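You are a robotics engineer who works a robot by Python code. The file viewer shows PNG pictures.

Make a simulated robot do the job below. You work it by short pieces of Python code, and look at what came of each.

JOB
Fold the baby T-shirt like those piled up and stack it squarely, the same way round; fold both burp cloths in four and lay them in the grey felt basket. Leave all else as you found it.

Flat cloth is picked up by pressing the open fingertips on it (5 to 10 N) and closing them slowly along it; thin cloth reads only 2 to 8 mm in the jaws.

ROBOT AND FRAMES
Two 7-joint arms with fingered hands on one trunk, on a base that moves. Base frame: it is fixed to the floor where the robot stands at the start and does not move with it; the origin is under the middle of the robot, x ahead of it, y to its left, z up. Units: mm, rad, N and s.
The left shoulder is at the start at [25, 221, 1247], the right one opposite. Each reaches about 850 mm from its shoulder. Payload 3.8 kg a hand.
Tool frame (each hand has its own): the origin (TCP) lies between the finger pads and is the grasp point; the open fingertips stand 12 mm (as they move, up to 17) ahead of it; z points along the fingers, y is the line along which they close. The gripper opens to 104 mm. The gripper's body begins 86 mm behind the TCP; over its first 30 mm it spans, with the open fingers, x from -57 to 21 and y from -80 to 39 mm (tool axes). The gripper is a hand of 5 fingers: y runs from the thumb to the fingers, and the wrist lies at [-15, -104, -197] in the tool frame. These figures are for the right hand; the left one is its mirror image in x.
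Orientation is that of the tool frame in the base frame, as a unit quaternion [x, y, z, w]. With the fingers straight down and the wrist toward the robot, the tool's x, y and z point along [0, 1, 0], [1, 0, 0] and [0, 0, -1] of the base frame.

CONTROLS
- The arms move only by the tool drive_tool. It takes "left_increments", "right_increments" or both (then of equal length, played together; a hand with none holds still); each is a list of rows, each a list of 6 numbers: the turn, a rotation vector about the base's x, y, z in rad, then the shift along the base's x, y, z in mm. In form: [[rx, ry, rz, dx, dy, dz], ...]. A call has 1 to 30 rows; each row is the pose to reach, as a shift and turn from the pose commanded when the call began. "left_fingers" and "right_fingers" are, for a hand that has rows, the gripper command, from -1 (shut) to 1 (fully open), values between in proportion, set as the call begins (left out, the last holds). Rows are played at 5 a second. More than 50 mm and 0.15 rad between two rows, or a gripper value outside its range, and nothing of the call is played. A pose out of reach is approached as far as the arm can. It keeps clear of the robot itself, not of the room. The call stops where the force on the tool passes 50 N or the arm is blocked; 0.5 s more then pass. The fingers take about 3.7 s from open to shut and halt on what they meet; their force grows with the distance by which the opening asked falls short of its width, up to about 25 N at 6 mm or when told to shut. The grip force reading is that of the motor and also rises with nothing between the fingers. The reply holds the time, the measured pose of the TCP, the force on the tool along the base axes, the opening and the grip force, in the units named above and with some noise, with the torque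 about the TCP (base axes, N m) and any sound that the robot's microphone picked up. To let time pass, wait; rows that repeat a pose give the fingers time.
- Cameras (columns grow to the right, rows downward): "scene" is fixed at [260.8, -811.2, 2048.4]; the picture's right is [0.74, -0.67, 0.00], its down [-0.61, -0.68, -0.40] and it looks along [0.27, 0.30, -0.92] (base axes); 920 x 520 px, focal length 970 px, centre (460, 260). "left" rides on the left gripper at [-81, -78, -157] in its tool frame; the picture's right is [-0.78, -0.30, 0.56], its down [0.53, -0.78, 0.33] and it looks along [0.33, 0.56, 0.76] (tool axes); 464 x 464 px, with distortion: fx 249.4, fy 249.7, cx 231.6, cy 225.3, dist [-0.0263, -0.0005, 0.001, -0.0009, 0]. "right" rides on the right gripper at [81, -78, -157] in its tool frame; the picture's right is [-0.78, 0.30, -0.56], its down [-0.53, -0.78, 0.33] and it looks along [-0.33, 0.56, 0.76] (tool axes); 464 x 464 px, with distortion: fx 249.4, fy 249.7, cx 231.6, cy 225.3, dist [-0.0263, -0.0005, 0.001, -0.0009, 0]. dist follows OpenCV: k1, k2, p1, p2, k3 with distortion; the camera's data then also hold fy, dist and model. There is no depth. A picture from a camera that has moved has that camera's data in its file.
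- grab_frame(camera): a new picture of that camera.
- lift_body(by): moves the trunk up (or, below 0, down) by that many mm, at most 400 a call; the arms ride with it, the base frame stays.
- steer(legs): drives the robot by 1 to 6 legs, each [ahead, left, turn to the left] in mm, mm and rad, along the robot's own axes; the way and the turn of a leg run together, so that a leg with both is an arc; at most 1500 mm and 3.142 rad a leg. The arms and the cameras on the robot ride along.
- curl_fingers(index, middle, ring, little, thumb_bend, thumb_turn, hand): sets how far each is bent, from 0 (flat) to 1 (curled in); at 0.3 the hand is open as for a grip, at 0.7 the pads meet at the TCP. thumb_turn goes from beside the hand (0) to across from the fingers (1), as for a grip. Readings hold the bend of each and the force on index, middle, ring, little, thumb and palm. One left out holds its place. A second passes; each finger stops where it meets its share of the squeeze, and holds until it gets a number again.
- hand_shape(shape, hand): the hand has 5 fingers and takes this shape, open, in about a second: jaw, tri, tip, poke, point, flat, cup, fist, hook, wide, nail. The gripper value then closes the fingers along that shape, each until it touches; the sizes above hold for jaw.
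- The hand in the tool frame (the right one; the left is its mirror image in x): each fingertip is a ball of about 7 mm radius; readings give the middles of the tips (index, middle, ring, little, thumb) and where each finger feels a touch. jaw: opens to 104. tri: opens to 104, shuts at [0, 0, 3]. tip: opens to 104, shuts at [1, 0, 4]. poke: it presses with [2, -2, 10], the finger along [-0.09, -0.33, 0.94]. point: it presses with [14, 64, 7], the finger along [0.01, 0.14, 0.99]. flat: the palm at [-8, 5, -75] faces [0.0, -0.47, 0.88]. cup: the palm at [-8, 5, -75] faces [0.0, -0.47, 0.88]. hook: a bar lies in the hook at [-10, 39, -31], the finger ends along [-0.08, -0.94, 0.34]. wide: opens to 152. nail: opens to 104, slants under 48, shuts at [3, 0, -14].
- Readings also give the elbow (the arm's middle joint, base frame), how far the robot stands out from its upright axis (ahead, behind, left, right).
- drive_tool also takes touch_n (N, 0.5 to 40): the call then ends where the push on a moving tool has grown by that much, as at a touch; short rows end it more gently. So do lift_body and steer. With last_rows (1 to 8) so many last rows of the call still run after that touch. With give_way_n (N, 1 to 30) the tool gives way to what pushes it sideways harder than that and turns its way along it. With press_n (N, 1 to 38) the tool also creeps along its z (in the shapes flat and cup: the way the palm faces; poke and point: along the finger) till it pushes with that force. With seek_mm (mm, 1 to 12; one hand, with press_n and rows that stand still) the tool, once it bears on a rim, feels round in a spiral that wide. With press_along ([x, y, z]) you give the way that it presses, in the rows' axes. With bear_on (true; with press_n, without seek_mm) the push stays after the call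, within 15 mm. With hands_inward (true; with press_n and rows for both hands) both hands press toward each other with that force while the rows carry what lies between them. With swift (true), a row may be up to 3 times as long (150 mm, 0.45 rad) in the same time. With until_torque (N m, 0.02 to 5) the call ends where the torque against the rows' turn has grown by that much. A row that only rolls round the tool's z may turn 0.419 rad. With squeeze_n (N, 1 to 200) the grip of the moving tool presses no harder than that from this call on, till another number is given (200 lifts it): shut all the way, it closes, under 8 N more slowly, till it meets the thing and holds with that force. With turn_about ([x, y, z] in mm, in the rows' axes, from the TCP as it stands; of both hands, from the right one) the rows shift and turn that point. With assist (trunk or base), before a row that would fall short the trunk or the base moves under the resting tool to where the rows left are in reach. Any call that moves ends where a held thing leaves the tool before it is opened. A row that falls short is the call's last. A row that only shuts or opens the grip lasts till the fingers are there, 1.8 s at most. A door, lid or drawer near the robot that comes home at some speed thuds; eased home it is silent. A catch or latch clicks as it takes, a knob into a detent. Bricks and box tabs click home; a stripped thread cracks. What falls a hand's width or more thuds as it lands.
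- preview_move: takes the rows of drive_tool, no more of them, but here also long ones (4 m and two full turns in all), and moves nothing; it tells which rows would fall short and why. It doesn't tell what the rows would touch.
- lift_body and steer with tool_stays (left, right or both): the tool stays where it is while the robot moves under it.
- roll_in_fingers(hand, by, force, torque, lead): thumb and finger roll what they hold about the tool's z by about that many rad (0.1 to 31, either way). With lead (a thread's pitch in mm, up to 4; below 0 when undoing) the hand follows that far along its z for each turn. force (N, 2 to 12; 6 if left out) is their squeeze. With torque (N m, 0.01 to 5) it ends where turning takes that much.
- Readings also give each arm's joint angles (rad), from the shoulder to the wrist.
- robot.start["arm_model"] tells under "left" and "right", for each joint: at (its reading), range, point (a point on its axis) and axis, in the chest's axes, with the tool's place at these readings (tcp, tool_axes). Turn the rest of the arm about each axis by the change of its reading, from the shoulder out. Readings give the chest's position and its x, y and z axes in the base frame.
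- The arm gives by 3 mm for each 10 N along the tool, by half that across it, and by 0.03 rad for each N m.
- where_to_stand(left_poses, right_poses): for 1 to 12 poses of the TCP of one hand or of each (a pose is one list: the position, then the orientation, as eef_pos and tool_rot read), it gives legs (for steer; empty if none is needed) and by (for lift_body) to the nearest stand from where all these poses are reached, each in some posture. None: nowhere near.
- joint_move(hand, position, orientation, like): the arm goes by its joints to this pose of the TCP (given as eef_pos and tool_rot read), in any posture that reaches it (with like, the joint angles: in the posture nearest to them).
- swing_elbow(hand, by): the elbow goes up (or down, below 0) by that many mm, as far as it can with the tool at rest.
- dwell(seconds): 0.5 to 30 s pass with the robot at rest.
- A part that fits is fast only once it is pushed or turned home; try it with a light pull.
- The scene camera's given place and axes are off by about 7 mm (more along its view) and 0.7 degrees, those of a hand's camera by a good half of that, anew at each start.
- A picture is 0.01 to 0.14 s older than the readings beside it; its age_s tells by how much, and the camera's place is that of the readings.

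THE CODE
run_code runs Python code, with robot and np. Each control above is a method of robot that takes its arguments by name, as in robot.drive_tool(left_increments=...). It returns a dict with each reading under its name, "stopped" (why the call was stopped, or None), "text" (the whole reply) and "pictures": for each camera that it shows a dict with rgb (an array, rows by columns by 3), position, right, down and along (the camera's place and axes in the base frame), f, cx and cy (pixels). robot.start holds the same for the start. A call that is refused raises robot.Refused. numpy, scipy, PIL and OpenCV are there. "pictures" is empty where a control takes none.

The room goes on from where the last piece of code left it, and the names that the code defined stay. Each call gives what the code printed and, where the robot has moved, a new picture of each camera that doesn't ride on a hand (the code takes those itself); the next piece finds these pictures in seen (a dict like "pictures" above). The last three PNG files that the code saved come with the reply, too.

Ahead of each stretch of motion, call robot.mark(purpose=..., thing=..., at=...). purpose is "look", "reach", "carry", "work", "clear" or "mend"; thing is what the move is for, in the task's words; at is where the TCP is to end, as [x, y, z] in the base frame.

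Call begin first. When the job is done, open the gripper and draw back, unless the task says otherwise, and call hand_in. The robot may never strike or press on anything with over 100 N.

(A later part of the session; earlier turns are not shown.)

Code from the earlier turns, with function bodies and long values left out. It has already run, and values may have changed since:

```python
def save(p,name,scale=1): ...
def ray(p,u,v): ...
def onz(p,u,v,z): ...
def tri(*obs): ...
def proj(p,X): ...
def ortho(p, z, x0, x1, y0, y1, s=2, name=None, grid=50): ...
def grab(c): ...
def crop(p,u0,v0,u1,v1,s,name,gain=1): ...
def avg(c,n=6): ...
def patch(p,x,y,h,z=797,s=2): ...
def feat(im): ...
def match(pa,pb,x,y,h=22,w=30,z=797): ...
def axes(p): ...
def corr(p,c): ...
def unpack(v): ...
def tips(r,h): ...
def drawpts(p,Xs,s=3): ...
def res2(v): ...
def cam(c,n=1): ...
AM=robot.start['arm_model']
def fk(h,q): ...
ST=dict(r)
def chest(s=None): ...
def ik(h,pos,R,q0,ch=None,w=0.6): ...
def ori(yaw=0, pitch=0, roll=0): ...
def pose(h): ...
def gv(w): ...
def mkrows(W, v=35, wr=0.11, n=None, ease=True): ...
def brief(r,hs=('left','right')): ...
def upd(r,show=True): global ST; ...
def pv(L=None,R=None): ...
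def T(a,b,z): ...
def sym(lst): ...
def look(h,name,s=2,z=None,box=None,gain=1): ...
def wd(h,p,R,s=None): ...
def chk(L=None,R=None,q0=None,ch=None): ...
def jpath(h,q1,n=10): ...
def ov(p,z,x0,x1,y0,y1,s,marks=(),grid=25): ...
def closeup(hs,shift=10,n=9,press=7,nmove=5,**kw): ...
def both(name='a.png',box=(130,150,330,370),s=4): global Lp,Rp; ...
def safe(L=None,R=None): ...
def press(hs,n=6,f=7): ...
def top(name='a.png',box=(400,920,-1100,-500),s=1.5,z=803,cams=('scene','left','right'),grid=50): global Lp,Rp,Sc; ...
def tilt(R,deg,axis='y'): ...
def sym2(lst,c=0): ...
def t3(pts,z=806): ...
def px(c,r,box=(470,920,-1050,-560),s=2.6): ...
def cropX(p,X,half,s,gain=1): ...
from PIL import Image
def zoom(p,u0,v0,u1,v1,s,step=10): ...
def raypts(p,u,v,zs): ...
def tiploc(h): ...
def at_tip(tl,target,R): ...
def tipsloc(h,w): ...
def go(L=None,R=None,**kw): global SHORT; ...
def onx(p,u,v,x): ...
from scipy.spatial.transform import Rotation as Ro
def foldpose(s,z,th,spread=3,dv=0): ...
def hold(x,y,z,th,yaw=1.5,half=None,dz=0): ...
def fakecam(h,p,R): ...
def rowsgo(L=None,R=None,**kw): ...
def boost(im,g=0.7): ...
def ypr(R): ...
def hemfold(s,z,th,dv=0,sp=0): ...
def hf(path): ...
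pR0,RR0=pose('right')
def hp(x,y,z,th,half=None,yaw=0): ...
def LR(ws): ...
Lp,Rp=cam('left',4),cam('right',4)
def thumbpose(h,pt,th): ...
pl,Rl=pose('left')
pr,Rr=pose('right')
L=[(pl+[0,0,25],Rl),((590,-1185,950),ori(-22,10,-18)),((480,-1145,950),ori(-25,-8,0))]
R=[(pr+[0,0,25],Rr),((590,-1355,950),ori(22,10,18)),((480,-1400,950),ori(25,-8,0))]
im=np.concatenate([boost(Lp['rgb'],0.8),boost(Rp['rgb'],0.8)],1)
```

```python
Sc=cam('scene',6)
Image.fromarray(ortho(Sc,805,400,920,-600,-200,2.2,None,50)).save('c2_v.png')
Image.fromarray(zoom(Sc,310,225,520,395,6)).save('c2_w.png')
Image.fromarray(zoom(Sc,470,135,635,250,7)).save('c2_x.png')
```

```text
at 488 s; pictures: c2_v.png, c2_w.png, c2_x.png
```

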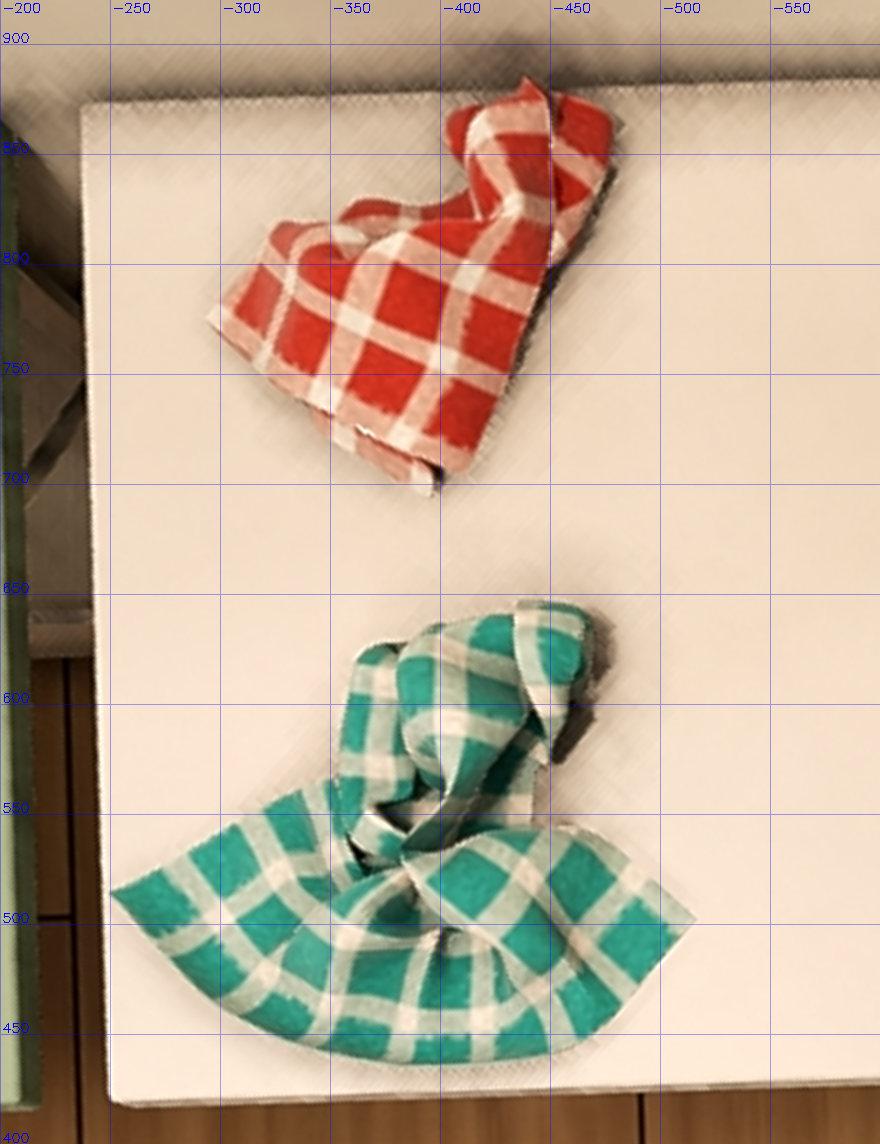

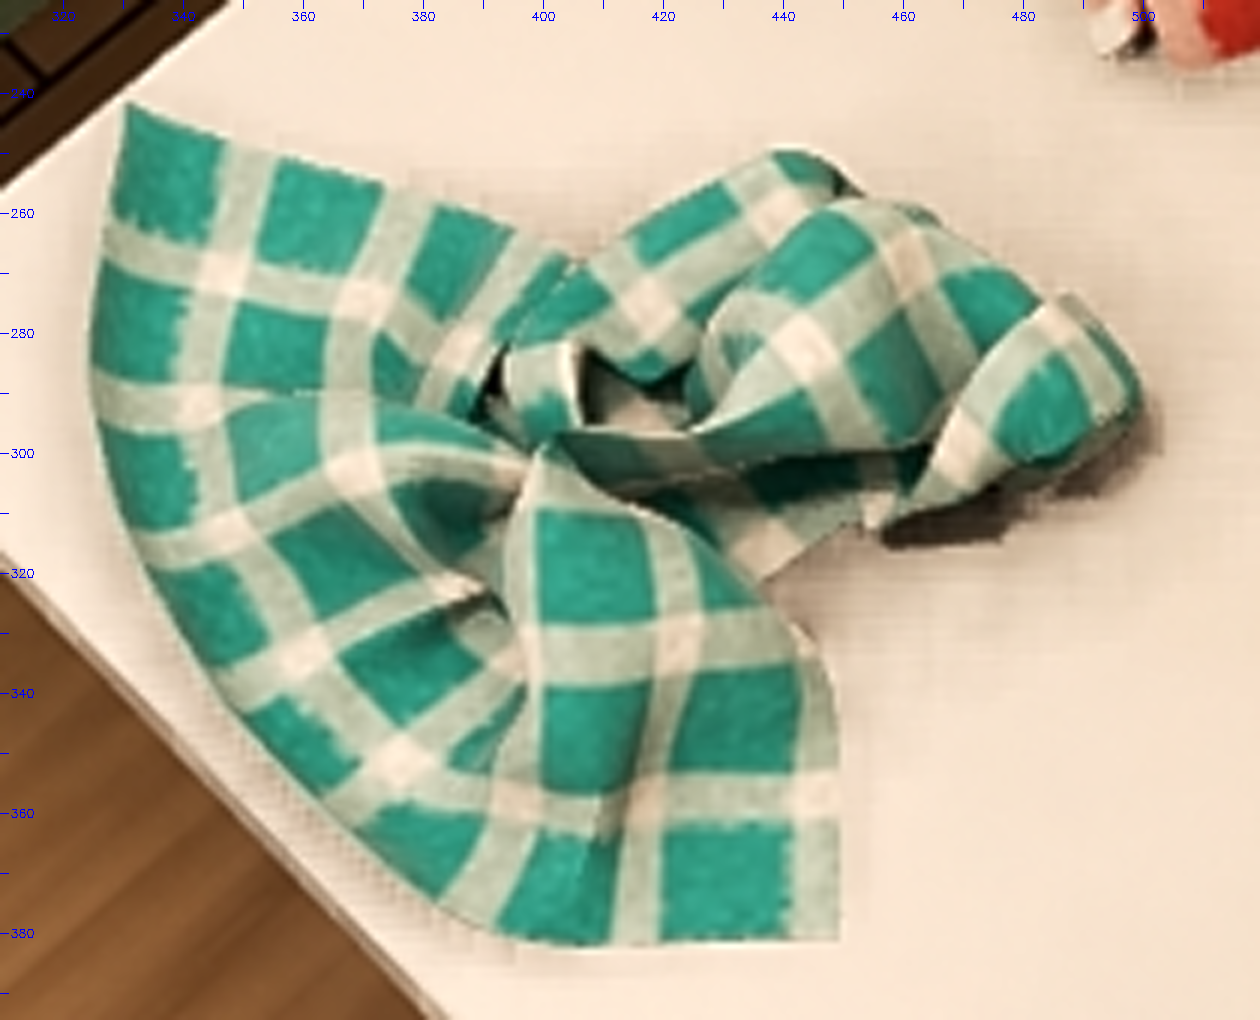

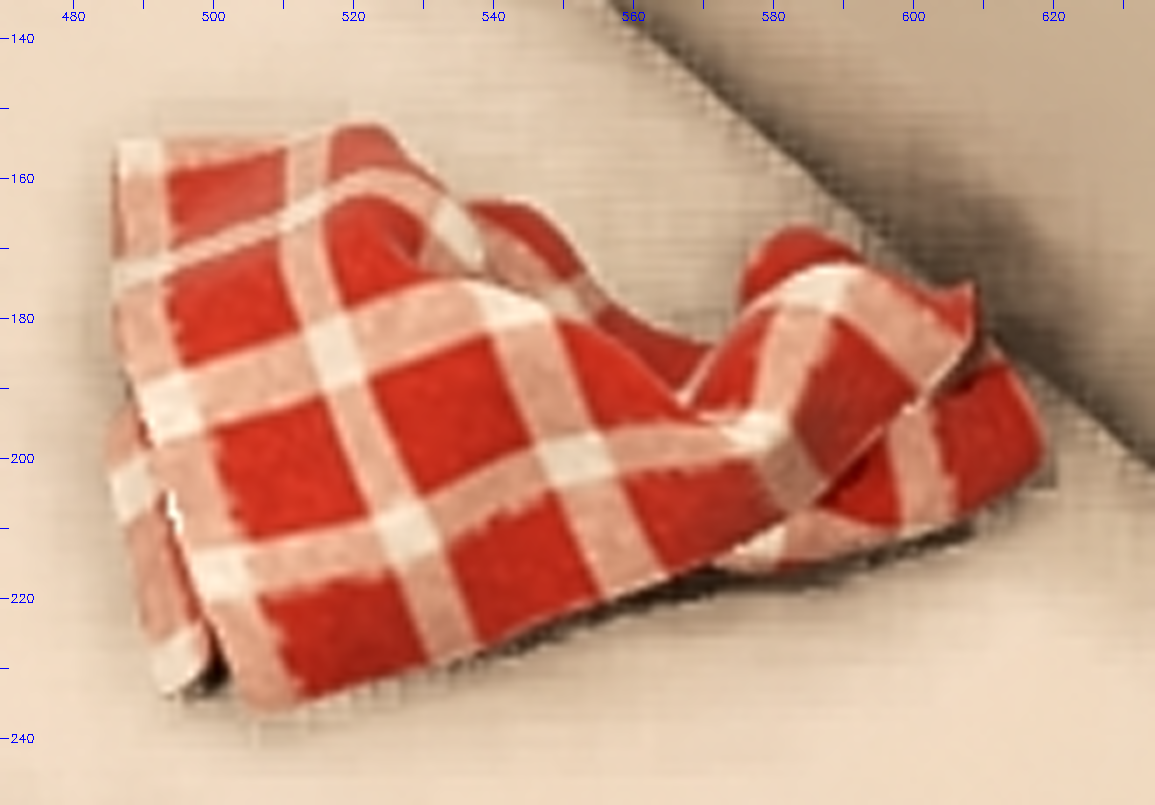

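```python
# rays of earlier frame (right cam at th=114) to locate the furniture behind
Rr_=Ro.from_euler('y',114,degrees=True)*RR0; pr_=np.array([586.8,-1318.9,890.6])
pc=dict(Rp); pc['position']=pr_+Rr_.apply([81,-78,-157]); pc['right']=Rr_.apply([-0.78,0.30,-0.56]); pc['down']=Rr_.apply([-0.53,-0.78,0.33]); pc['along']=Rr_.apply([-0.33,0.56,0.76])
for u_,v_ in [(75,295),(0,235),(0,330),(45,410),(290,430)]:
    print((u_,v_),[np.round(onz(pc,u_,v_,z)) for z in (0,400,750)])
im=np.concatenate([robot.start['pictures']['left']['rgb'],robot.start['pictures']['right']['rgb']],1)
Image.fromarray(im).resize((1856,928),Image.LANCZOS).save('c2_y.png')
```

```text
(75, 295) [array([-495.,  -50.,    0.]), array([ -61., -549.,  400.]), array([ 319., -987.,  750.])]
(0, 235) [array([-554., 1034.,    0.]), array([-97., 126., 400.]), array([ 302., -669.,  750.])]
(0, 330) [array([-1368.,   775.,     0.]), array([-605.,  -36.,  400.]), array([  63., -745.,  750.])]
(45, 410) [array([-1577.,   -32.,     0.]), array([-735., -538.,  400.]), array([   2., -981.,  750.])]
(290, 430) [array([ -284., -1562.,     0.]), array([   71., -1492.,   400.]), array([  381., -1430.,   750.])]
at 488 s; pictures: c2_y.png
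```

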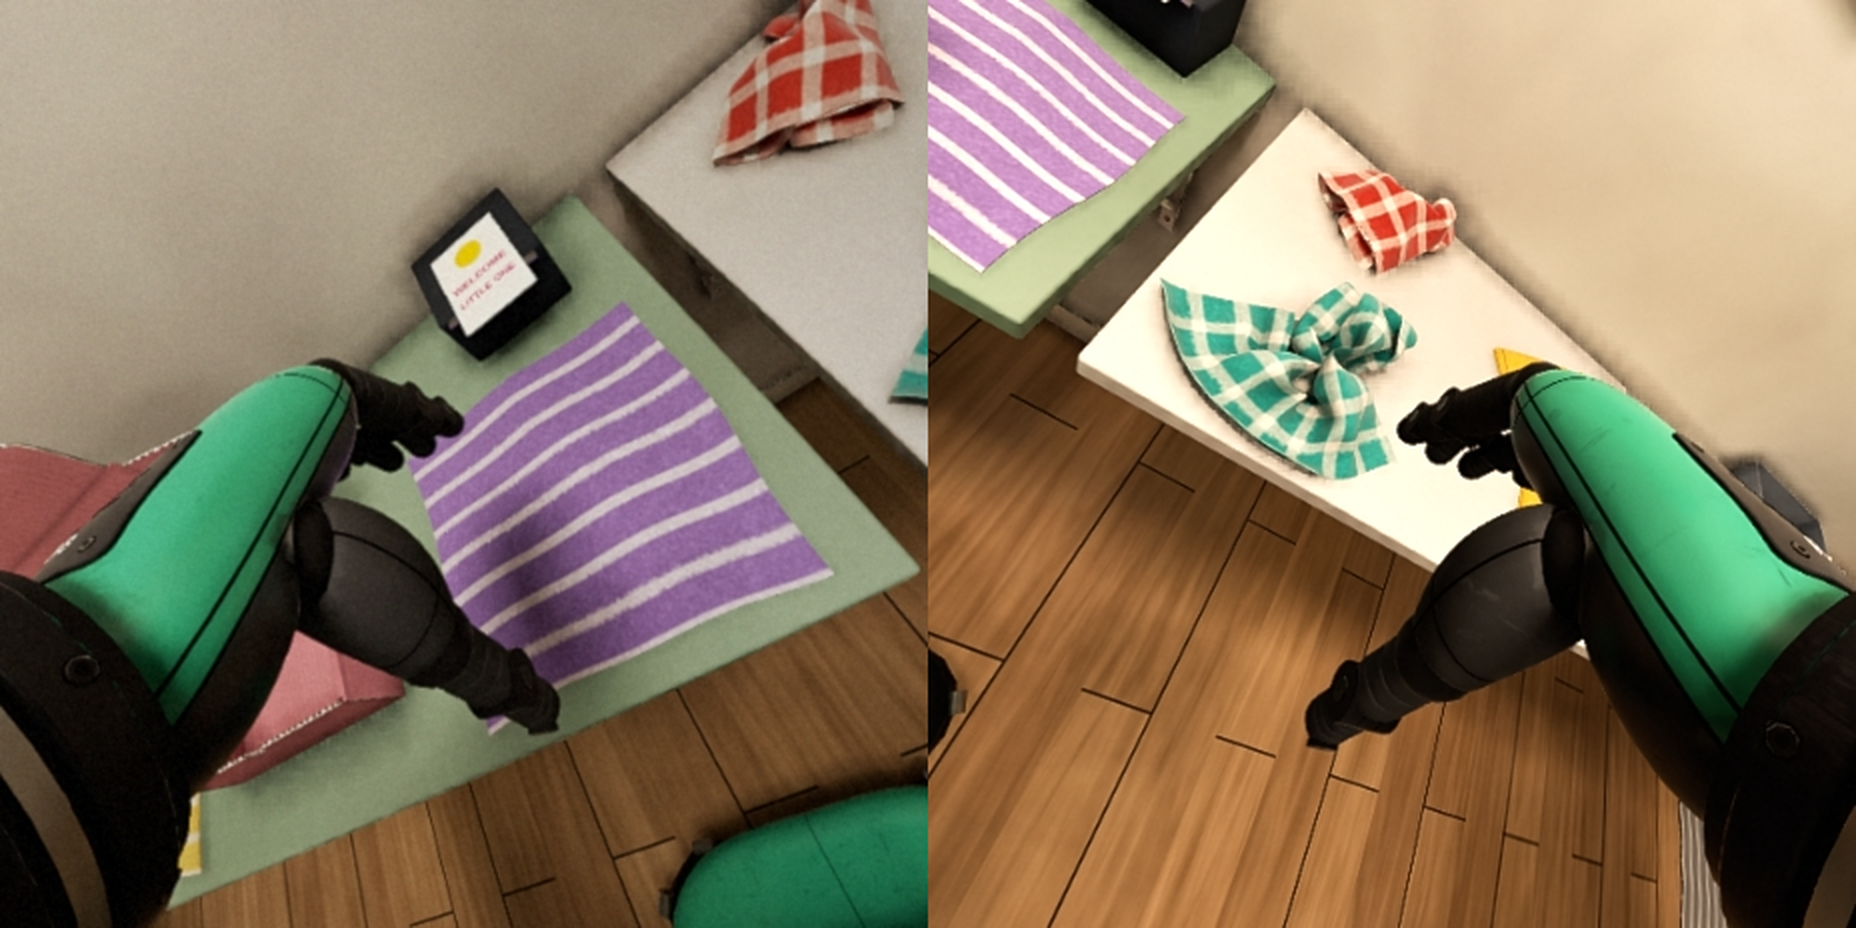

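```python
def chk2(base,dz,L=None,R=None,hd=0):
    cp,cR=chest(); b=np.array(ST['robot x, y, heading'])
    Q=Ro.from_euler('z',hd-b[2]).as_matrix()
    c=(Q@(cp-[b[0],b[1],0])+[base[0],base[1],dz],Q@cR)
    for h,w in(('left',L),('right',R)):
        if not w: continue
        q=np.array(ST[h+'_joint angles']); sg=1 if h=='left' else -1
        for p,Rr in w:
            q,e,el=ik(h,p,Rr,q,c)
            d=np.linalg.norm(np.array(p)+Rr.apply([15*sg,-104,-197])-(c[0]+c[1]@np.array([39.8,221*sg,0])))
            print(h[0],np.round(p),'d',round(d),q.round(2),round(e,1),el)
print(np.array(AM['left']['range']).round(2).T)
L=[((505,-270,816),ori(-45)),((470,-300,950),ori(-30)),((405,-390,1085),ori(-20,-10)),((690,-390,930),ori(-20,0)),((470,-390,828),ori(-20,20)),
   ((470,-375,816),ori(-75)),((470,-530,950),ori(-75)),((470,-680,828),ori(-75))]
R=[((495,-495,816),ori(50)),((470,-560,950),ori(30)),((405,-670,1085),ori(20,-10)),((690,-670,930),ori(20,0)),((470,-670,828),ori(20,20)),
   ((595,-375,816),ori(75)),((595,-530,950),ori(75)),((595,-680,828),ori(75))]
chk2((20,-510),60,L,R)
```

```text
[[-1.15 -0.4  -2.57  0.03 -2.86 -2.01 -3.  ]
 [ 2.97  2.57  2.57  2.51  2.86  2.01  3.  ]]
l [ 505 -270  816] d 465 [ 0.93  1.1  -1.34  1.65  1.42 -0.55 -0.35] 0.0 [ 179.  -42. 1151.]
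l [ 470 -300  950] d 351 [ 0.95  1.29 -1.13  2.14  1.04 -0.85  0.4 ] 0.0 [ 146.  -15. 1192.]
l [ 405 -390 1085] d 300 [ 1.58  1.05 -1.32  2.33  1.28 -1.44  0.93] 0.0 [ 227.  -50. 1244.]
l [ 690 -390  930] d 558 [ 1.3   0.49 -1.32  1.12  1.05 -0.87  0.34] 0.0 [ 313. -178. 1162.]
l [ 470 -390  828] d 382 [ 0.36  0.93 -1.    2.02 -0.18 -0.67  1.14] 0.0 [ 124.  -70. 1068.]
l [ 470 -375  816] d 467 [ 0.6   0.79 -0.86  1.64  1.36 -0.99 -0.85] 0.0 [ 182.  -98. 1067.]
l [ 470 -530  950] d 437 [ 0.98  0.55 -1.07  1.78  1.21 -1.15 -0.3 ] 0.0 [ 270. -159. 1098.]
l [ 470 -680  828] d 543 [ 0.97  0.07 -1.31  1.22  1.03 -0.87 -0.29] 0.0 [ 287. -297. 1070.]
r [ 495 -495  816] d 476 [ 0.87  0.51 -1.27  1.6   0.77 -0.83  0.19] 0.0 [ 249. -848. 1067.]
r [ 470 -560  950] d 365 [ 0.99  0.78 -1.18  2.09  0.7  -1.19  0.71] 0.0 [ 237. -917. 1119.]
r [ 405 -670 1085] d 296 [ 1.46  1.18 -1.19  2.35  1.31 -1.43  0.8 ] 0.0 [ 189. -991. 1234.]
r [ 690 -670  930] d 557 [ 1.26  0.55 -1.25  1.12  1.08 -0.88  0.23] 0.0 [ 300. -859. 1157.]
r [ 470 -670  828] d 382 [ 0.19  0.96 -0.79  2.02 -0.09 -0.56  1.  ] 0.0 [  91. -959. 1071.]
r [ 595 -375  816] d 632 [ 1.16 -0.33 -0.92  0.2   1.29 -0.84 -1.11] 6.5 [ 299. -615. 1139.]
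r [ 595 -530  950] d 547 [ 1.08  0.32 -0.88  1.19  1.29 -1.25 -0.74] 0.0 [ 301. -802. 1110.]
r [ 595 -680  828] d 577 [ 0.92  0.49 -0.83  0.96  1.47 -1.16 -1.21] 0.0 [ 265. -848. 1085.]
at 488 s; pictures: none, as the robot has not moved
```

```python
robot.mark(purpose='reach',thing='teal burp cloth',at=[428,-355,948])
upd(robot.steer(legs=[[-48,780,0]]))
print(ST['robot x, y, heading'])
top('c2_z.png',box=(400,680,-560,-220),s=1.8,z=803,grid=20)
im=np.concatenate([boost(Lp['rgb'],0.8),boost(Rp['rgb'],0.8)],1)
Image.fromarray(im).resize((1856,928),Image.LANCZOS).save('c3_a.png')
```

```text
t 493.3 stopped: None
  left [432.3, -366.0, 948.0] ypr [-25.  -8.   0.] F [0.0, 0.3, -0.1] w 29.9 g 0.0 ff [0.0, 0.1, 0.0, 0.1, 0.0, 0.0] q [1.51, 1.21, -1.54, 2.39, 1.09, -1.18, 0.83] el [218.1, -29.1, 1173.1]
  right [433.1, -622.2, 949.4] ypr [26. -8.  0.] F [0.2, 0.2, -0.8] w 28.6 g 0.1 ff [0.0, 0.1, 0.1, 0.0, 0.0, 0.1] q [1.05, 1.01, -1.06, 2.37, 0.97, -1.42, 0.8] el [244.0, -966.0, 1101.0]
[51.2, -513.8, -0.0]
at 493 s; pictures: scene, c2_z.png, c3_a.png
```

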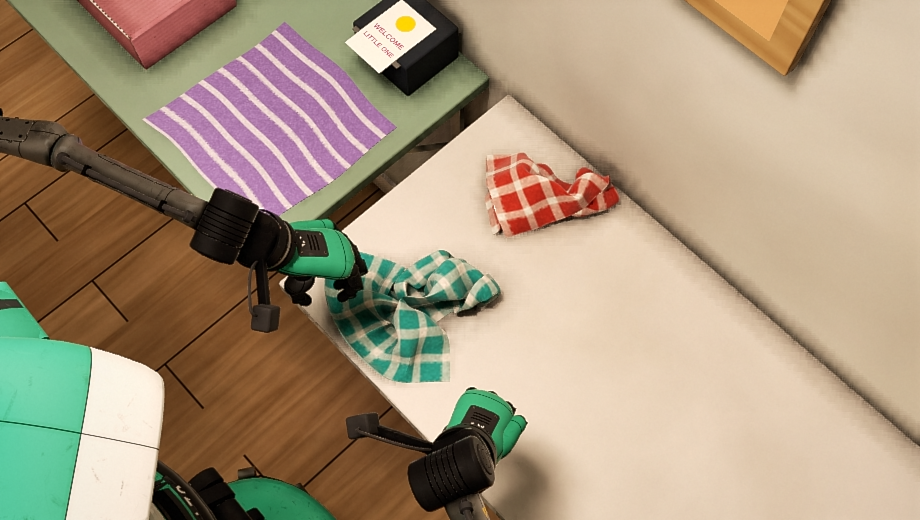

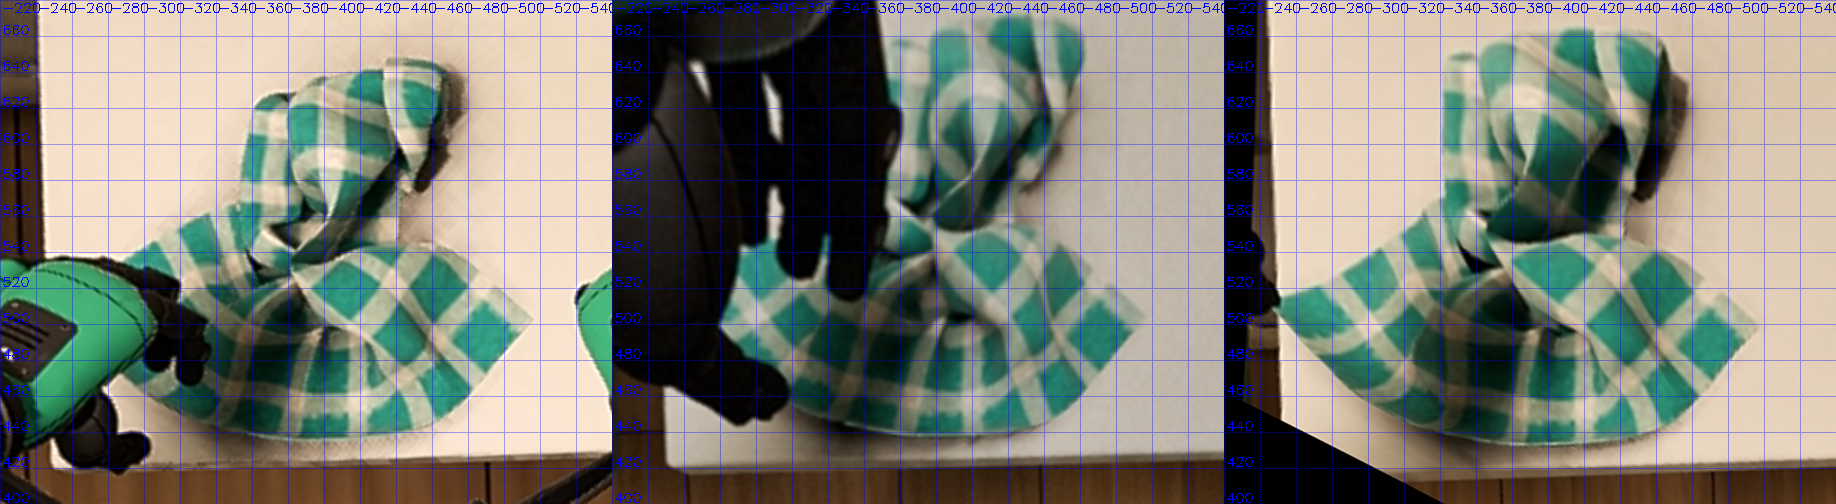

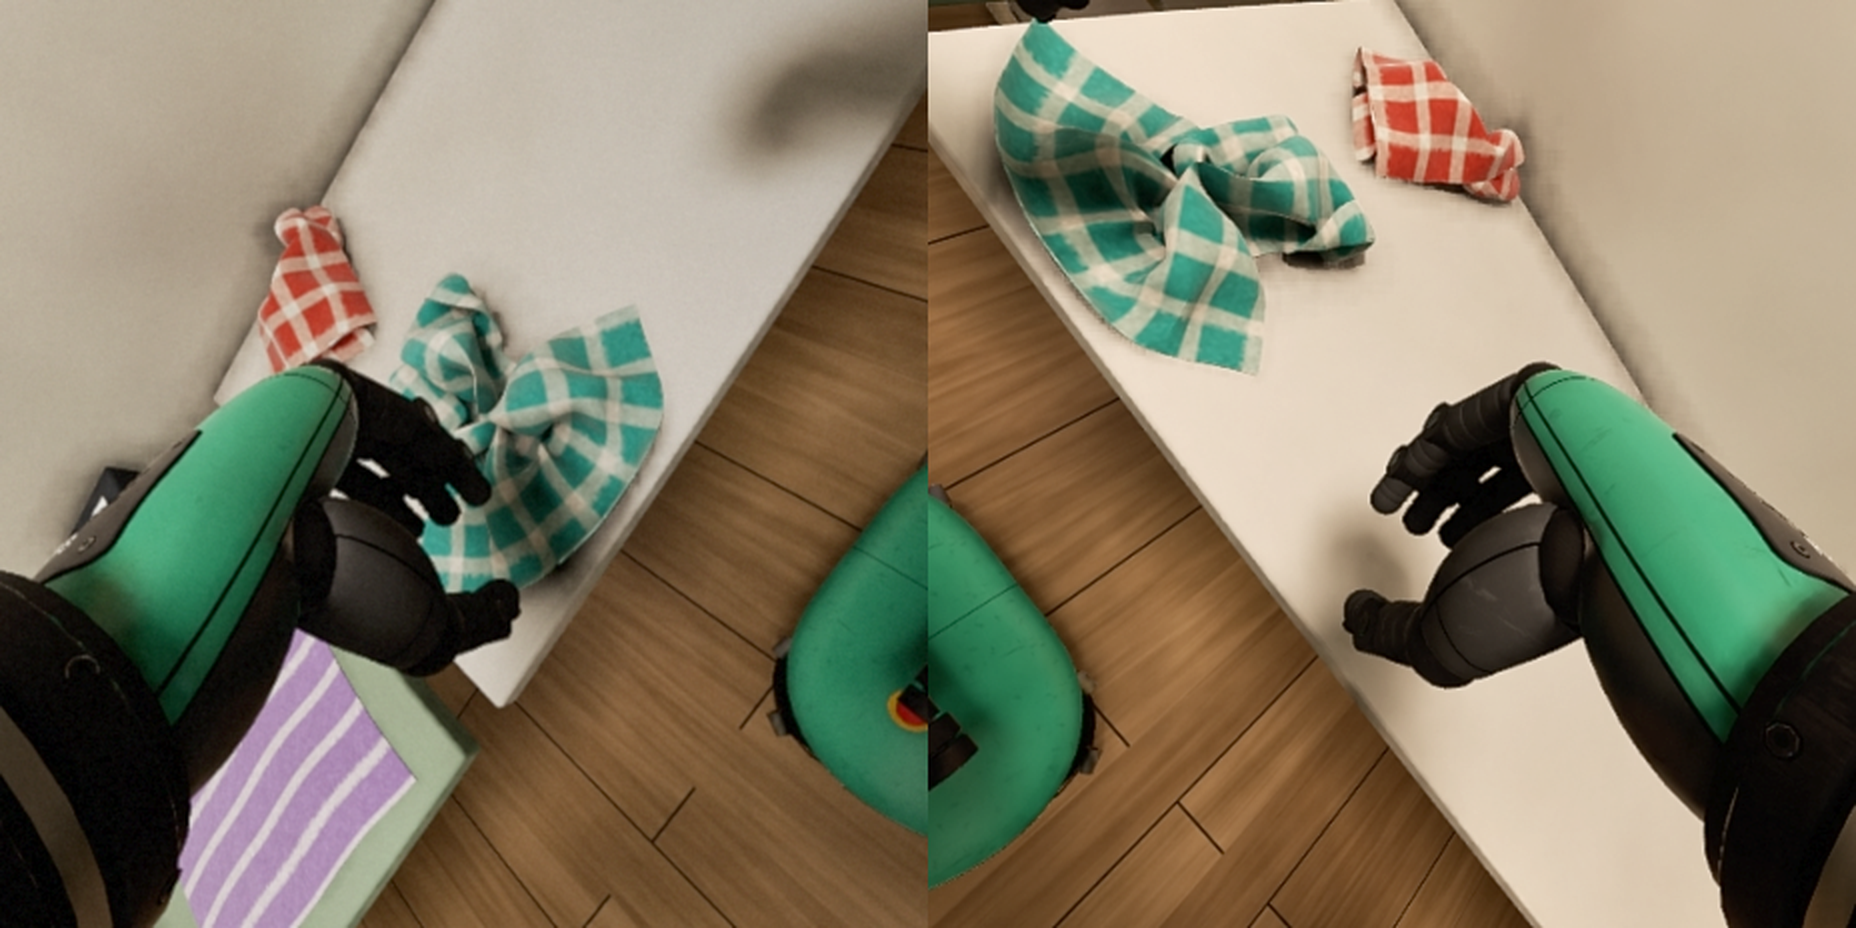

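```python
def edge_tcp(thumb_xy,yaw,w,z):
    n=np.array([np.cos(np.radians(yaw)),np.sin(np.radians(yaw))])
    p=np.array(thumb_xy)+(w/2+7.5)*n
    return np.array([p[0],p[1],z])
tl=edge_tcp((491.5,-260),-50,28,821); tr=edge_tcp((480.5,-510.5),50,28,821)
robot.mark(purpose='reach',thing='teal burp cloth',at=tl.round().tolist())
L=[(tl+[-14,-14,65],ori(-45,-2)),(tl+[0,0,16],ori(-50)),(tl,ori(-50))]
R=[(tr+[-12,-24,65],ori(45,-2)),(tr+[0,0,16],ori(50)),(tr,ori(50))]
if safe(L,R): go(L=L,R=R,n=12,lw=28,rw=28)
print(tips(ST,'left').round(),tips(ST,'right').round())
top('c3_b.png',box=(400,680,-560,-220),s=1.8,z=803,grid=20)
im=np.concatenate([boost(Lp['rgb'],0.8),boost(Rp['rgb'],0.8)],1)
Image.fromarray(im).resize((1856,928),Image.LANCZOS).save('c3_c.png')
```

```text
t 496.8 stopped: None
  left [505.8, -275.8, 821.3] ypr [-50.  -0.   0.] F [0.0, 0.0, -0.2] w 28.3 g 0.1 ff [0.0, 0.0, 0.1, 0.1, 0.0, 0.0] q [1.26, 1.26, -1.61, 1.88, 1.53, -0.58, -0.35] el [194.0, -22.1, 1145.2]
  right [494.1, -493.4, 820.9] ypr [50.  0. -0.] F [0.3, 0.0, -0.2] w 27.3 g 0.0 ff [0.0, 0.0, 0.0, 0.0, 0.1, 0.0] q [0.96, 0.61, -1.3, 1.87, 0.76, -0.97, 0.37] el [290.0, -876.9, 1032.0]
   left joints allow a turn about the tool's z of: [2.793, 0.0] | right joints allow a turn about the tool's z of: [2.618, -3.142]
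[[ 515. -296.  817.]
 [ 528. -284.  817.]
 [ 541. -275.  821.]
 [ 554. -266.  835.]
 [ 492. -259.  818.]] [[ 502. -473.  817.]
 [ 516. -485.  817.]
 [ 529. -494.  821.]
 [ 542. -501.  833.]
 [ 481. -511.  818.]]
at 497 s; pictures: scene, c3_b.png, c3_c.png
```

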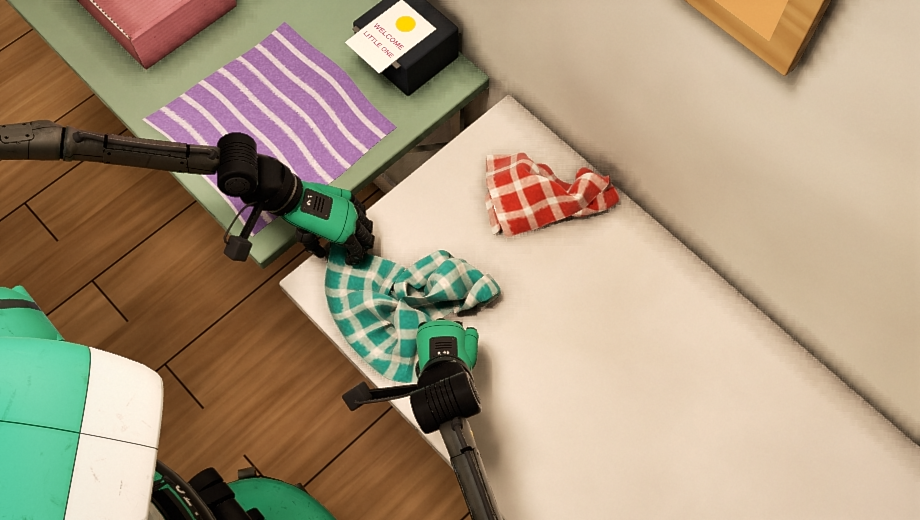

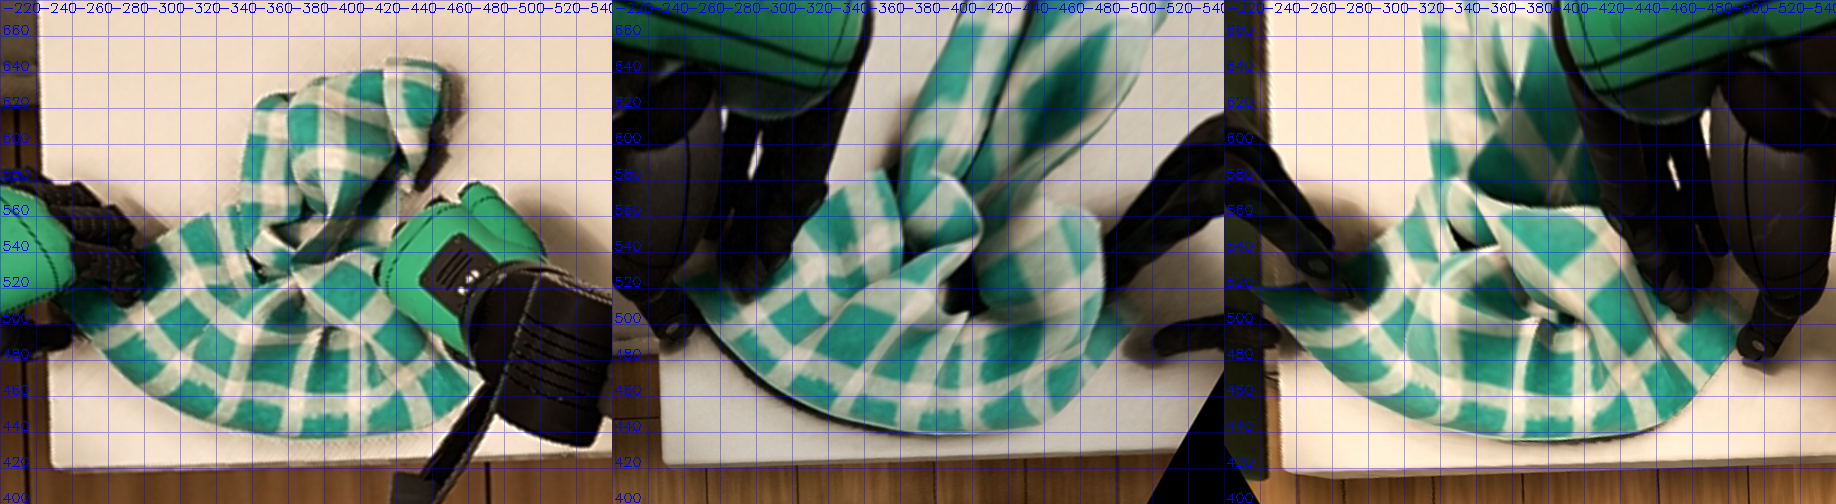

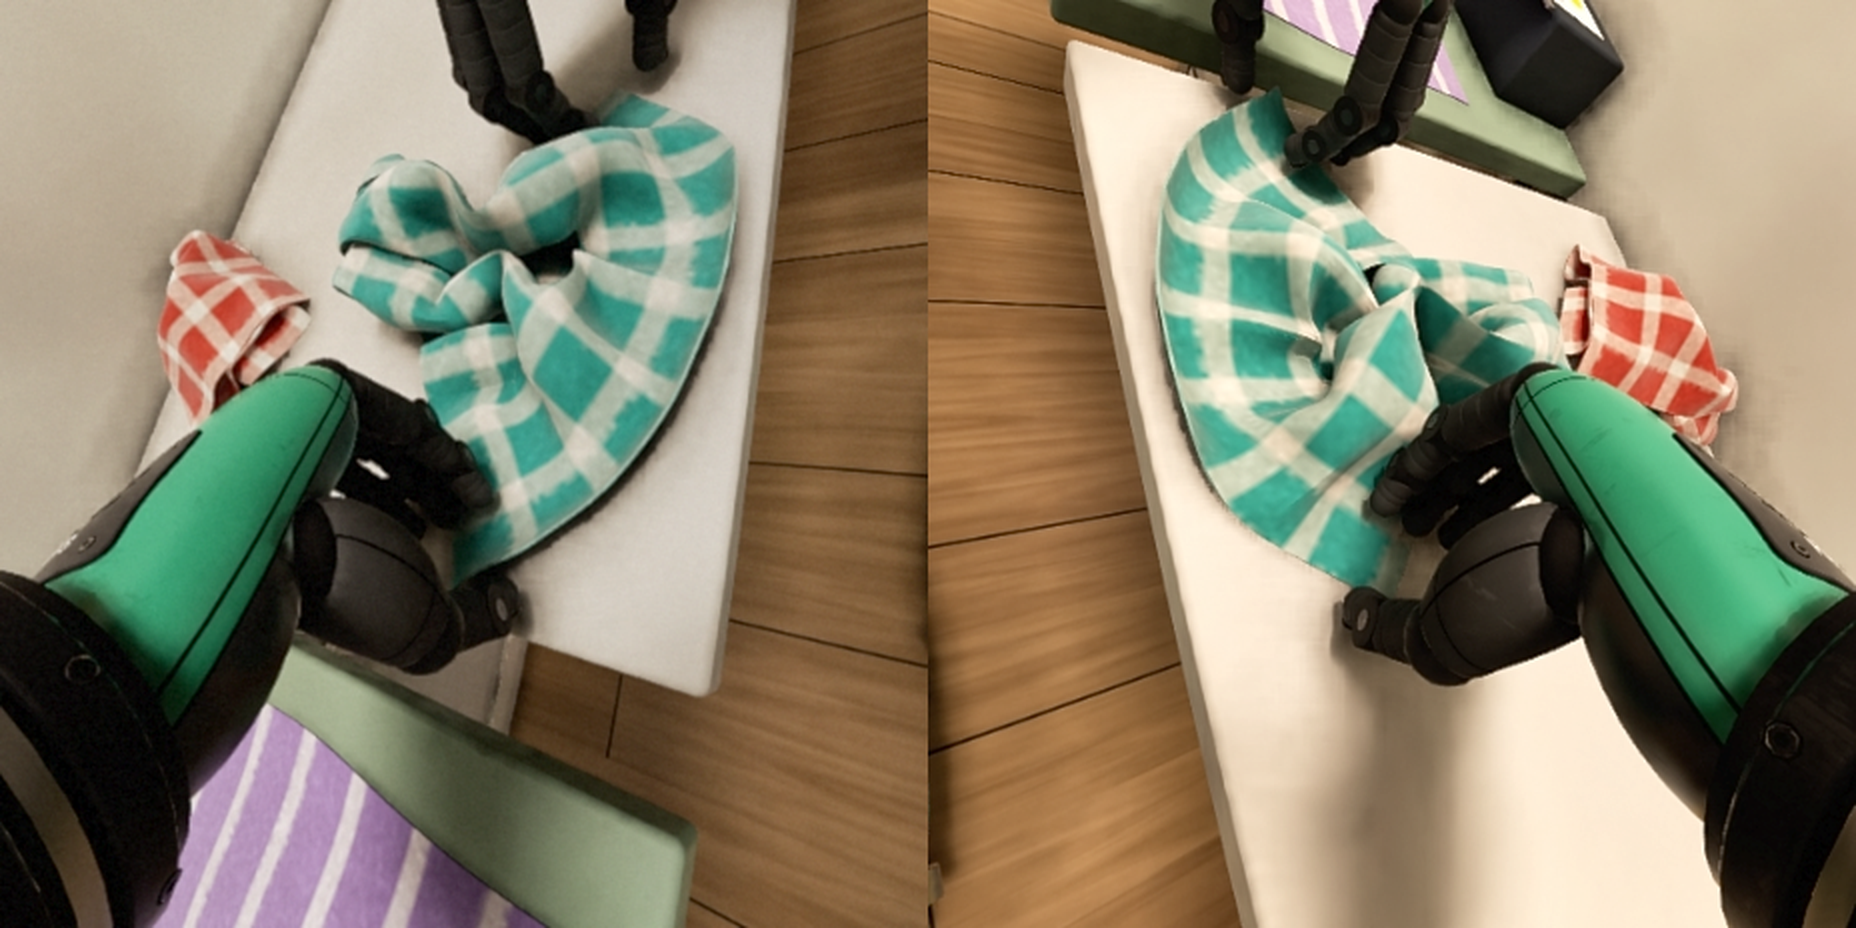

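```python
press(['left','right'],5,6)
closeup(['left','right'],shift=3,n=8,press=6)
print(tiploc('left').round(1),tiploc('right').round(1))
Lp,Rp=cam('left',2),cam('right',2)
im=np.concatenate([boost(Lp['rgb'],0.7),boost(Rp['rgb'],0.7)],1)
Image.fromarray(im).resize((1856,928),Image.LANCZOS).save('c3_d.png')
```

```text
t 498.3 stopped: None
  left [505.8, -276.6, 815.1] ypr [-50.   0.   0.] F [-0.1, -0.1, 6.8] w 27.6 g 0.0 ff [0.0, 0.0, 0.1, 0.1, 0.0, 0.0] q [1.24, 1.25, -1.61, 1.87, 1.53, -0.56, -0.36] el [194.9, -22.9, 1142.1]
  right [493.9, -493.2, 813.8] ypr [50.  0. -0.] F [1.0, -0.3, 5.0] w 27.8 g 0.0 ff [0.0, 0.0, 0.0, 0.1, 0.0, 0.0] q [0.94, 0.6, -1.3, 1.85, 0.75, -0.95, 0.36] el [288.0, -876.0, 1028.0]
   left joints allow a turn about the tool's z of: [2.793, 0.0] | right joints allow a turn about the tool's z of: [1.745, -3.142]
t 501.9 stopped: None
  left [507.2, -277.4, 814.7] ypr [-50.  -0.   0.] F [-1.2, 1.1, 6.0] w 0.0 g 25.1 ff [0.0, 0.0, 0.0, 0.0, 2.4, 0.0] q [1.24, 1.24, -1.61, 1.86, 1.52, -0.57, -0.35] el [198.1, -23.9, 1141.0]
  right [495.0, -491.3, 814.0] ypr [50.  0. -0.] F [-0.7, -1.7, 6.1] w 0.0 g 24.9 ff [0.1, 0.1, 0.1, 0.1, 0.0, 0.1] q [0.95, 0.6, -1.3, 1.84, 0.75, -0.96, 0.36] el [290.0, -873.1, 1028.1]
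   left joints allow a turn about the tool's z of: [2.793, 0.0] | right joints allow a turn about the tool's z of: [1.745, -3.142]
[[ -5.5  -0.    2.7]
 [ 10.4   3.1   3.4]
 [ 28.8  -0.9   0.3]
 [ 42.1   2.4 -11.6]
 [  2.6  -7.1   2.9]] [[  5.9   2.2   5. ]
 [ -7.7   3.4   4.1]
 [-27.   -0.2  -0.5]
 [-42.5   1.6 -12.3]
 [  1.3  -3.8   1.7]]
at 502 s; pictures: scene, c3_d.png
```

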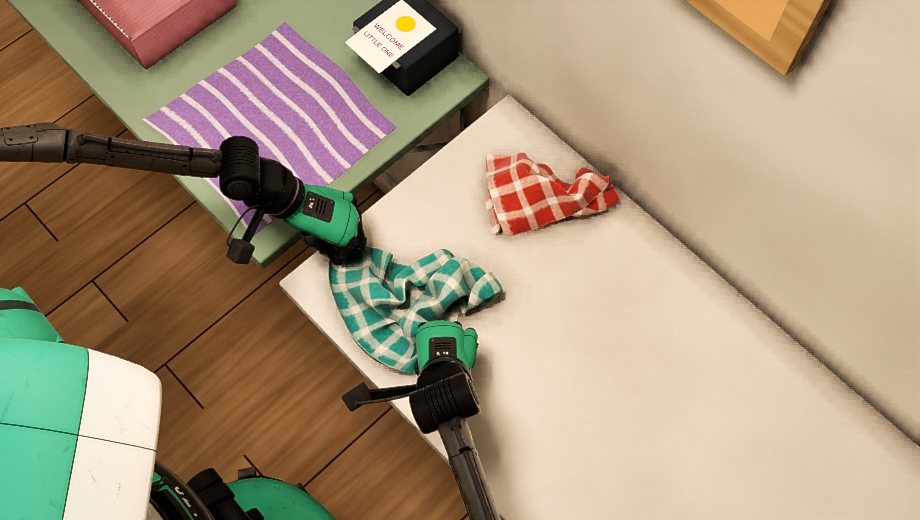

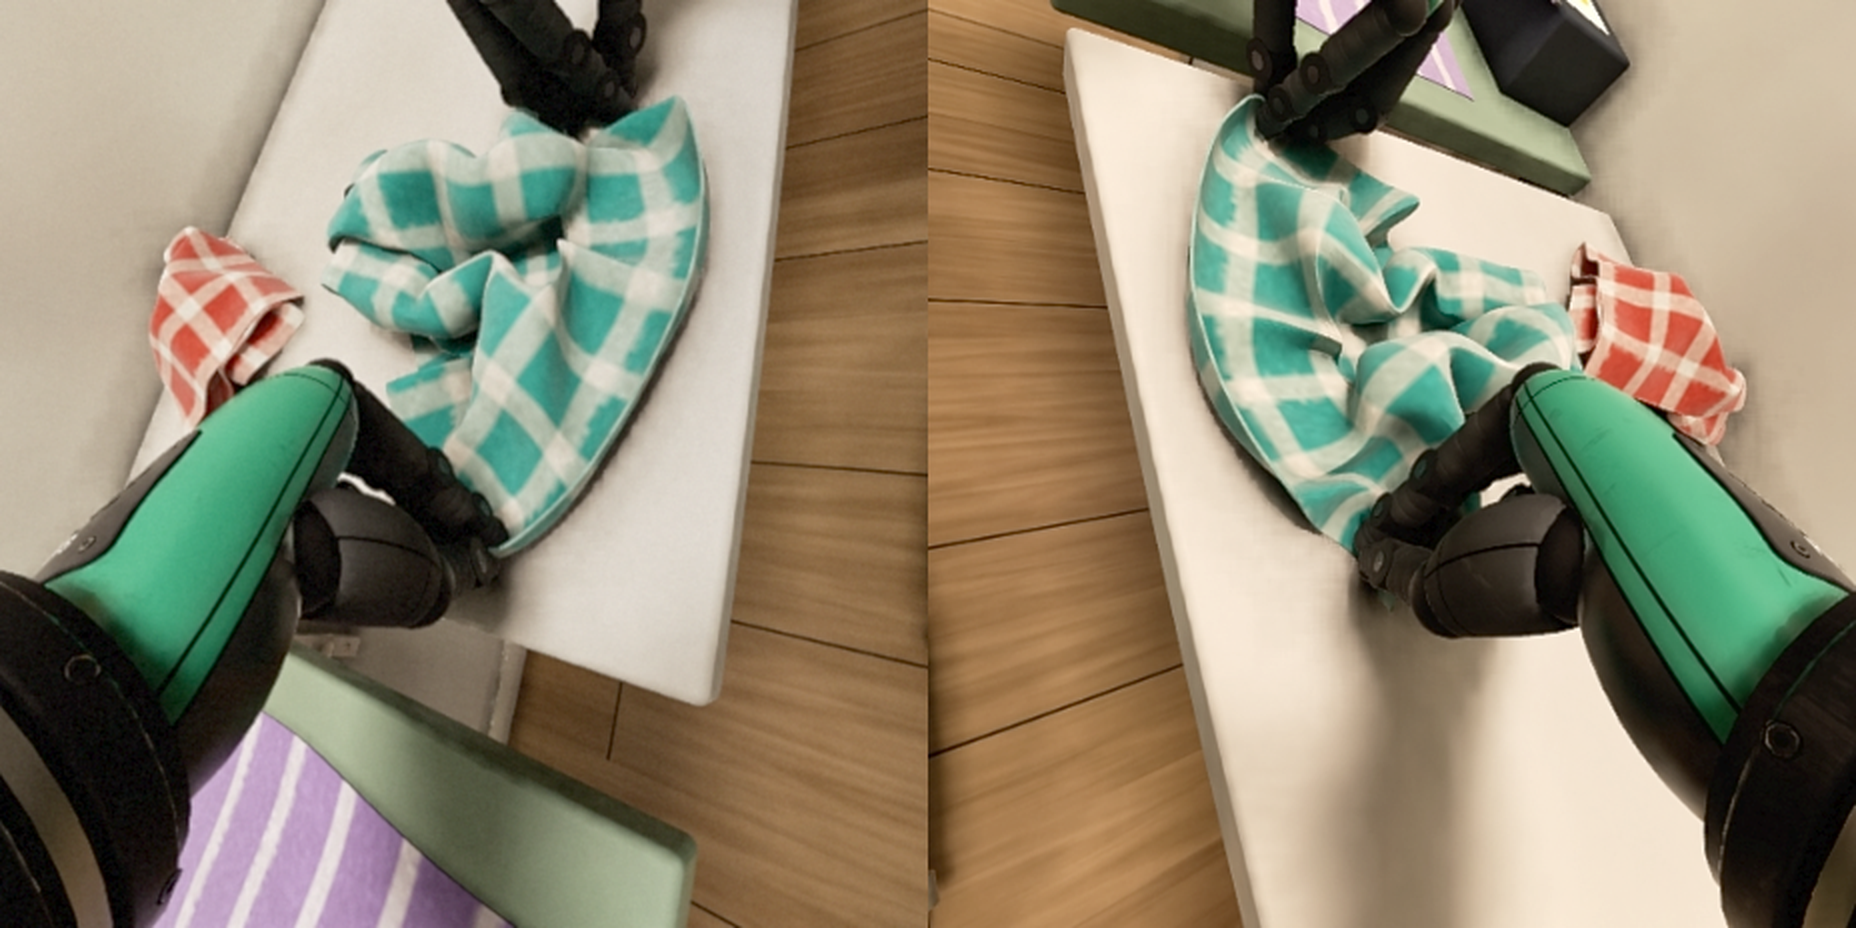

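```python
YC=-555
robot.mark(purpose='work',thing='teal burp cloth',at=[445,YC+131,1135])
L=[((506,-280,850),ori(-46)),((495,-320,950),ori(-32,-3)),((470,-390,1060),ori(-22,-8)),((445,YC+131,1135),ori(-15,-10))]
R=[((495,-500,850),ori(46)),((490,-570,950),ori(32,-3)),((470,-650,1060),ori(22,-8)),((445,YC-131,1135),ori(15,-10))]
if safe(L,R): go(L=L,R=R,n=16,hold=2)
Lp,Rp=cam('left',2),cam('right',2)
im=np.concatenate([boost(Lp['rgb'],0.8),boost(Rp['rgb'],0.8)],1)
Image.fromarray(im).resize((1856,928),Image.LANCZOS).save('c3_e.png')
```

```text
t 506.0 stopped: None
  left [445.2, -424.9, 1131.0] ypr [-15. -10.   0.] F [-0.2, 0.0, -0.2] w 0.0 g 24.6 ff [0.0, 0.0, 0.0, 0.0, 0.0, 0.0] q [1.84, 0.84, -1.26, 2.16, 1.5, -1.64, 1.05] el [297.1, -90.9, 1240.0]
  right [445.5, -686.2, 1132.3] ypr [ 15. -10.   0.] F [0.4, 0.5, -0.3] w 0.0 g 3.2 ff [0.1, 0.0, 0.0, 0.0, 0.0, 0.0] q [1.39, 1.0, -0.75, 2.21, 1.43, -1.83, 0.81] el [264.7, -967.9, 1166.1]
   left joints allow a turn about the tool's z of: [2.967, -2.618] | right joints allow a turn about the tool's z of: [2.618, -2.967]
at 507 s; pictures: scene, c3_e.png
```

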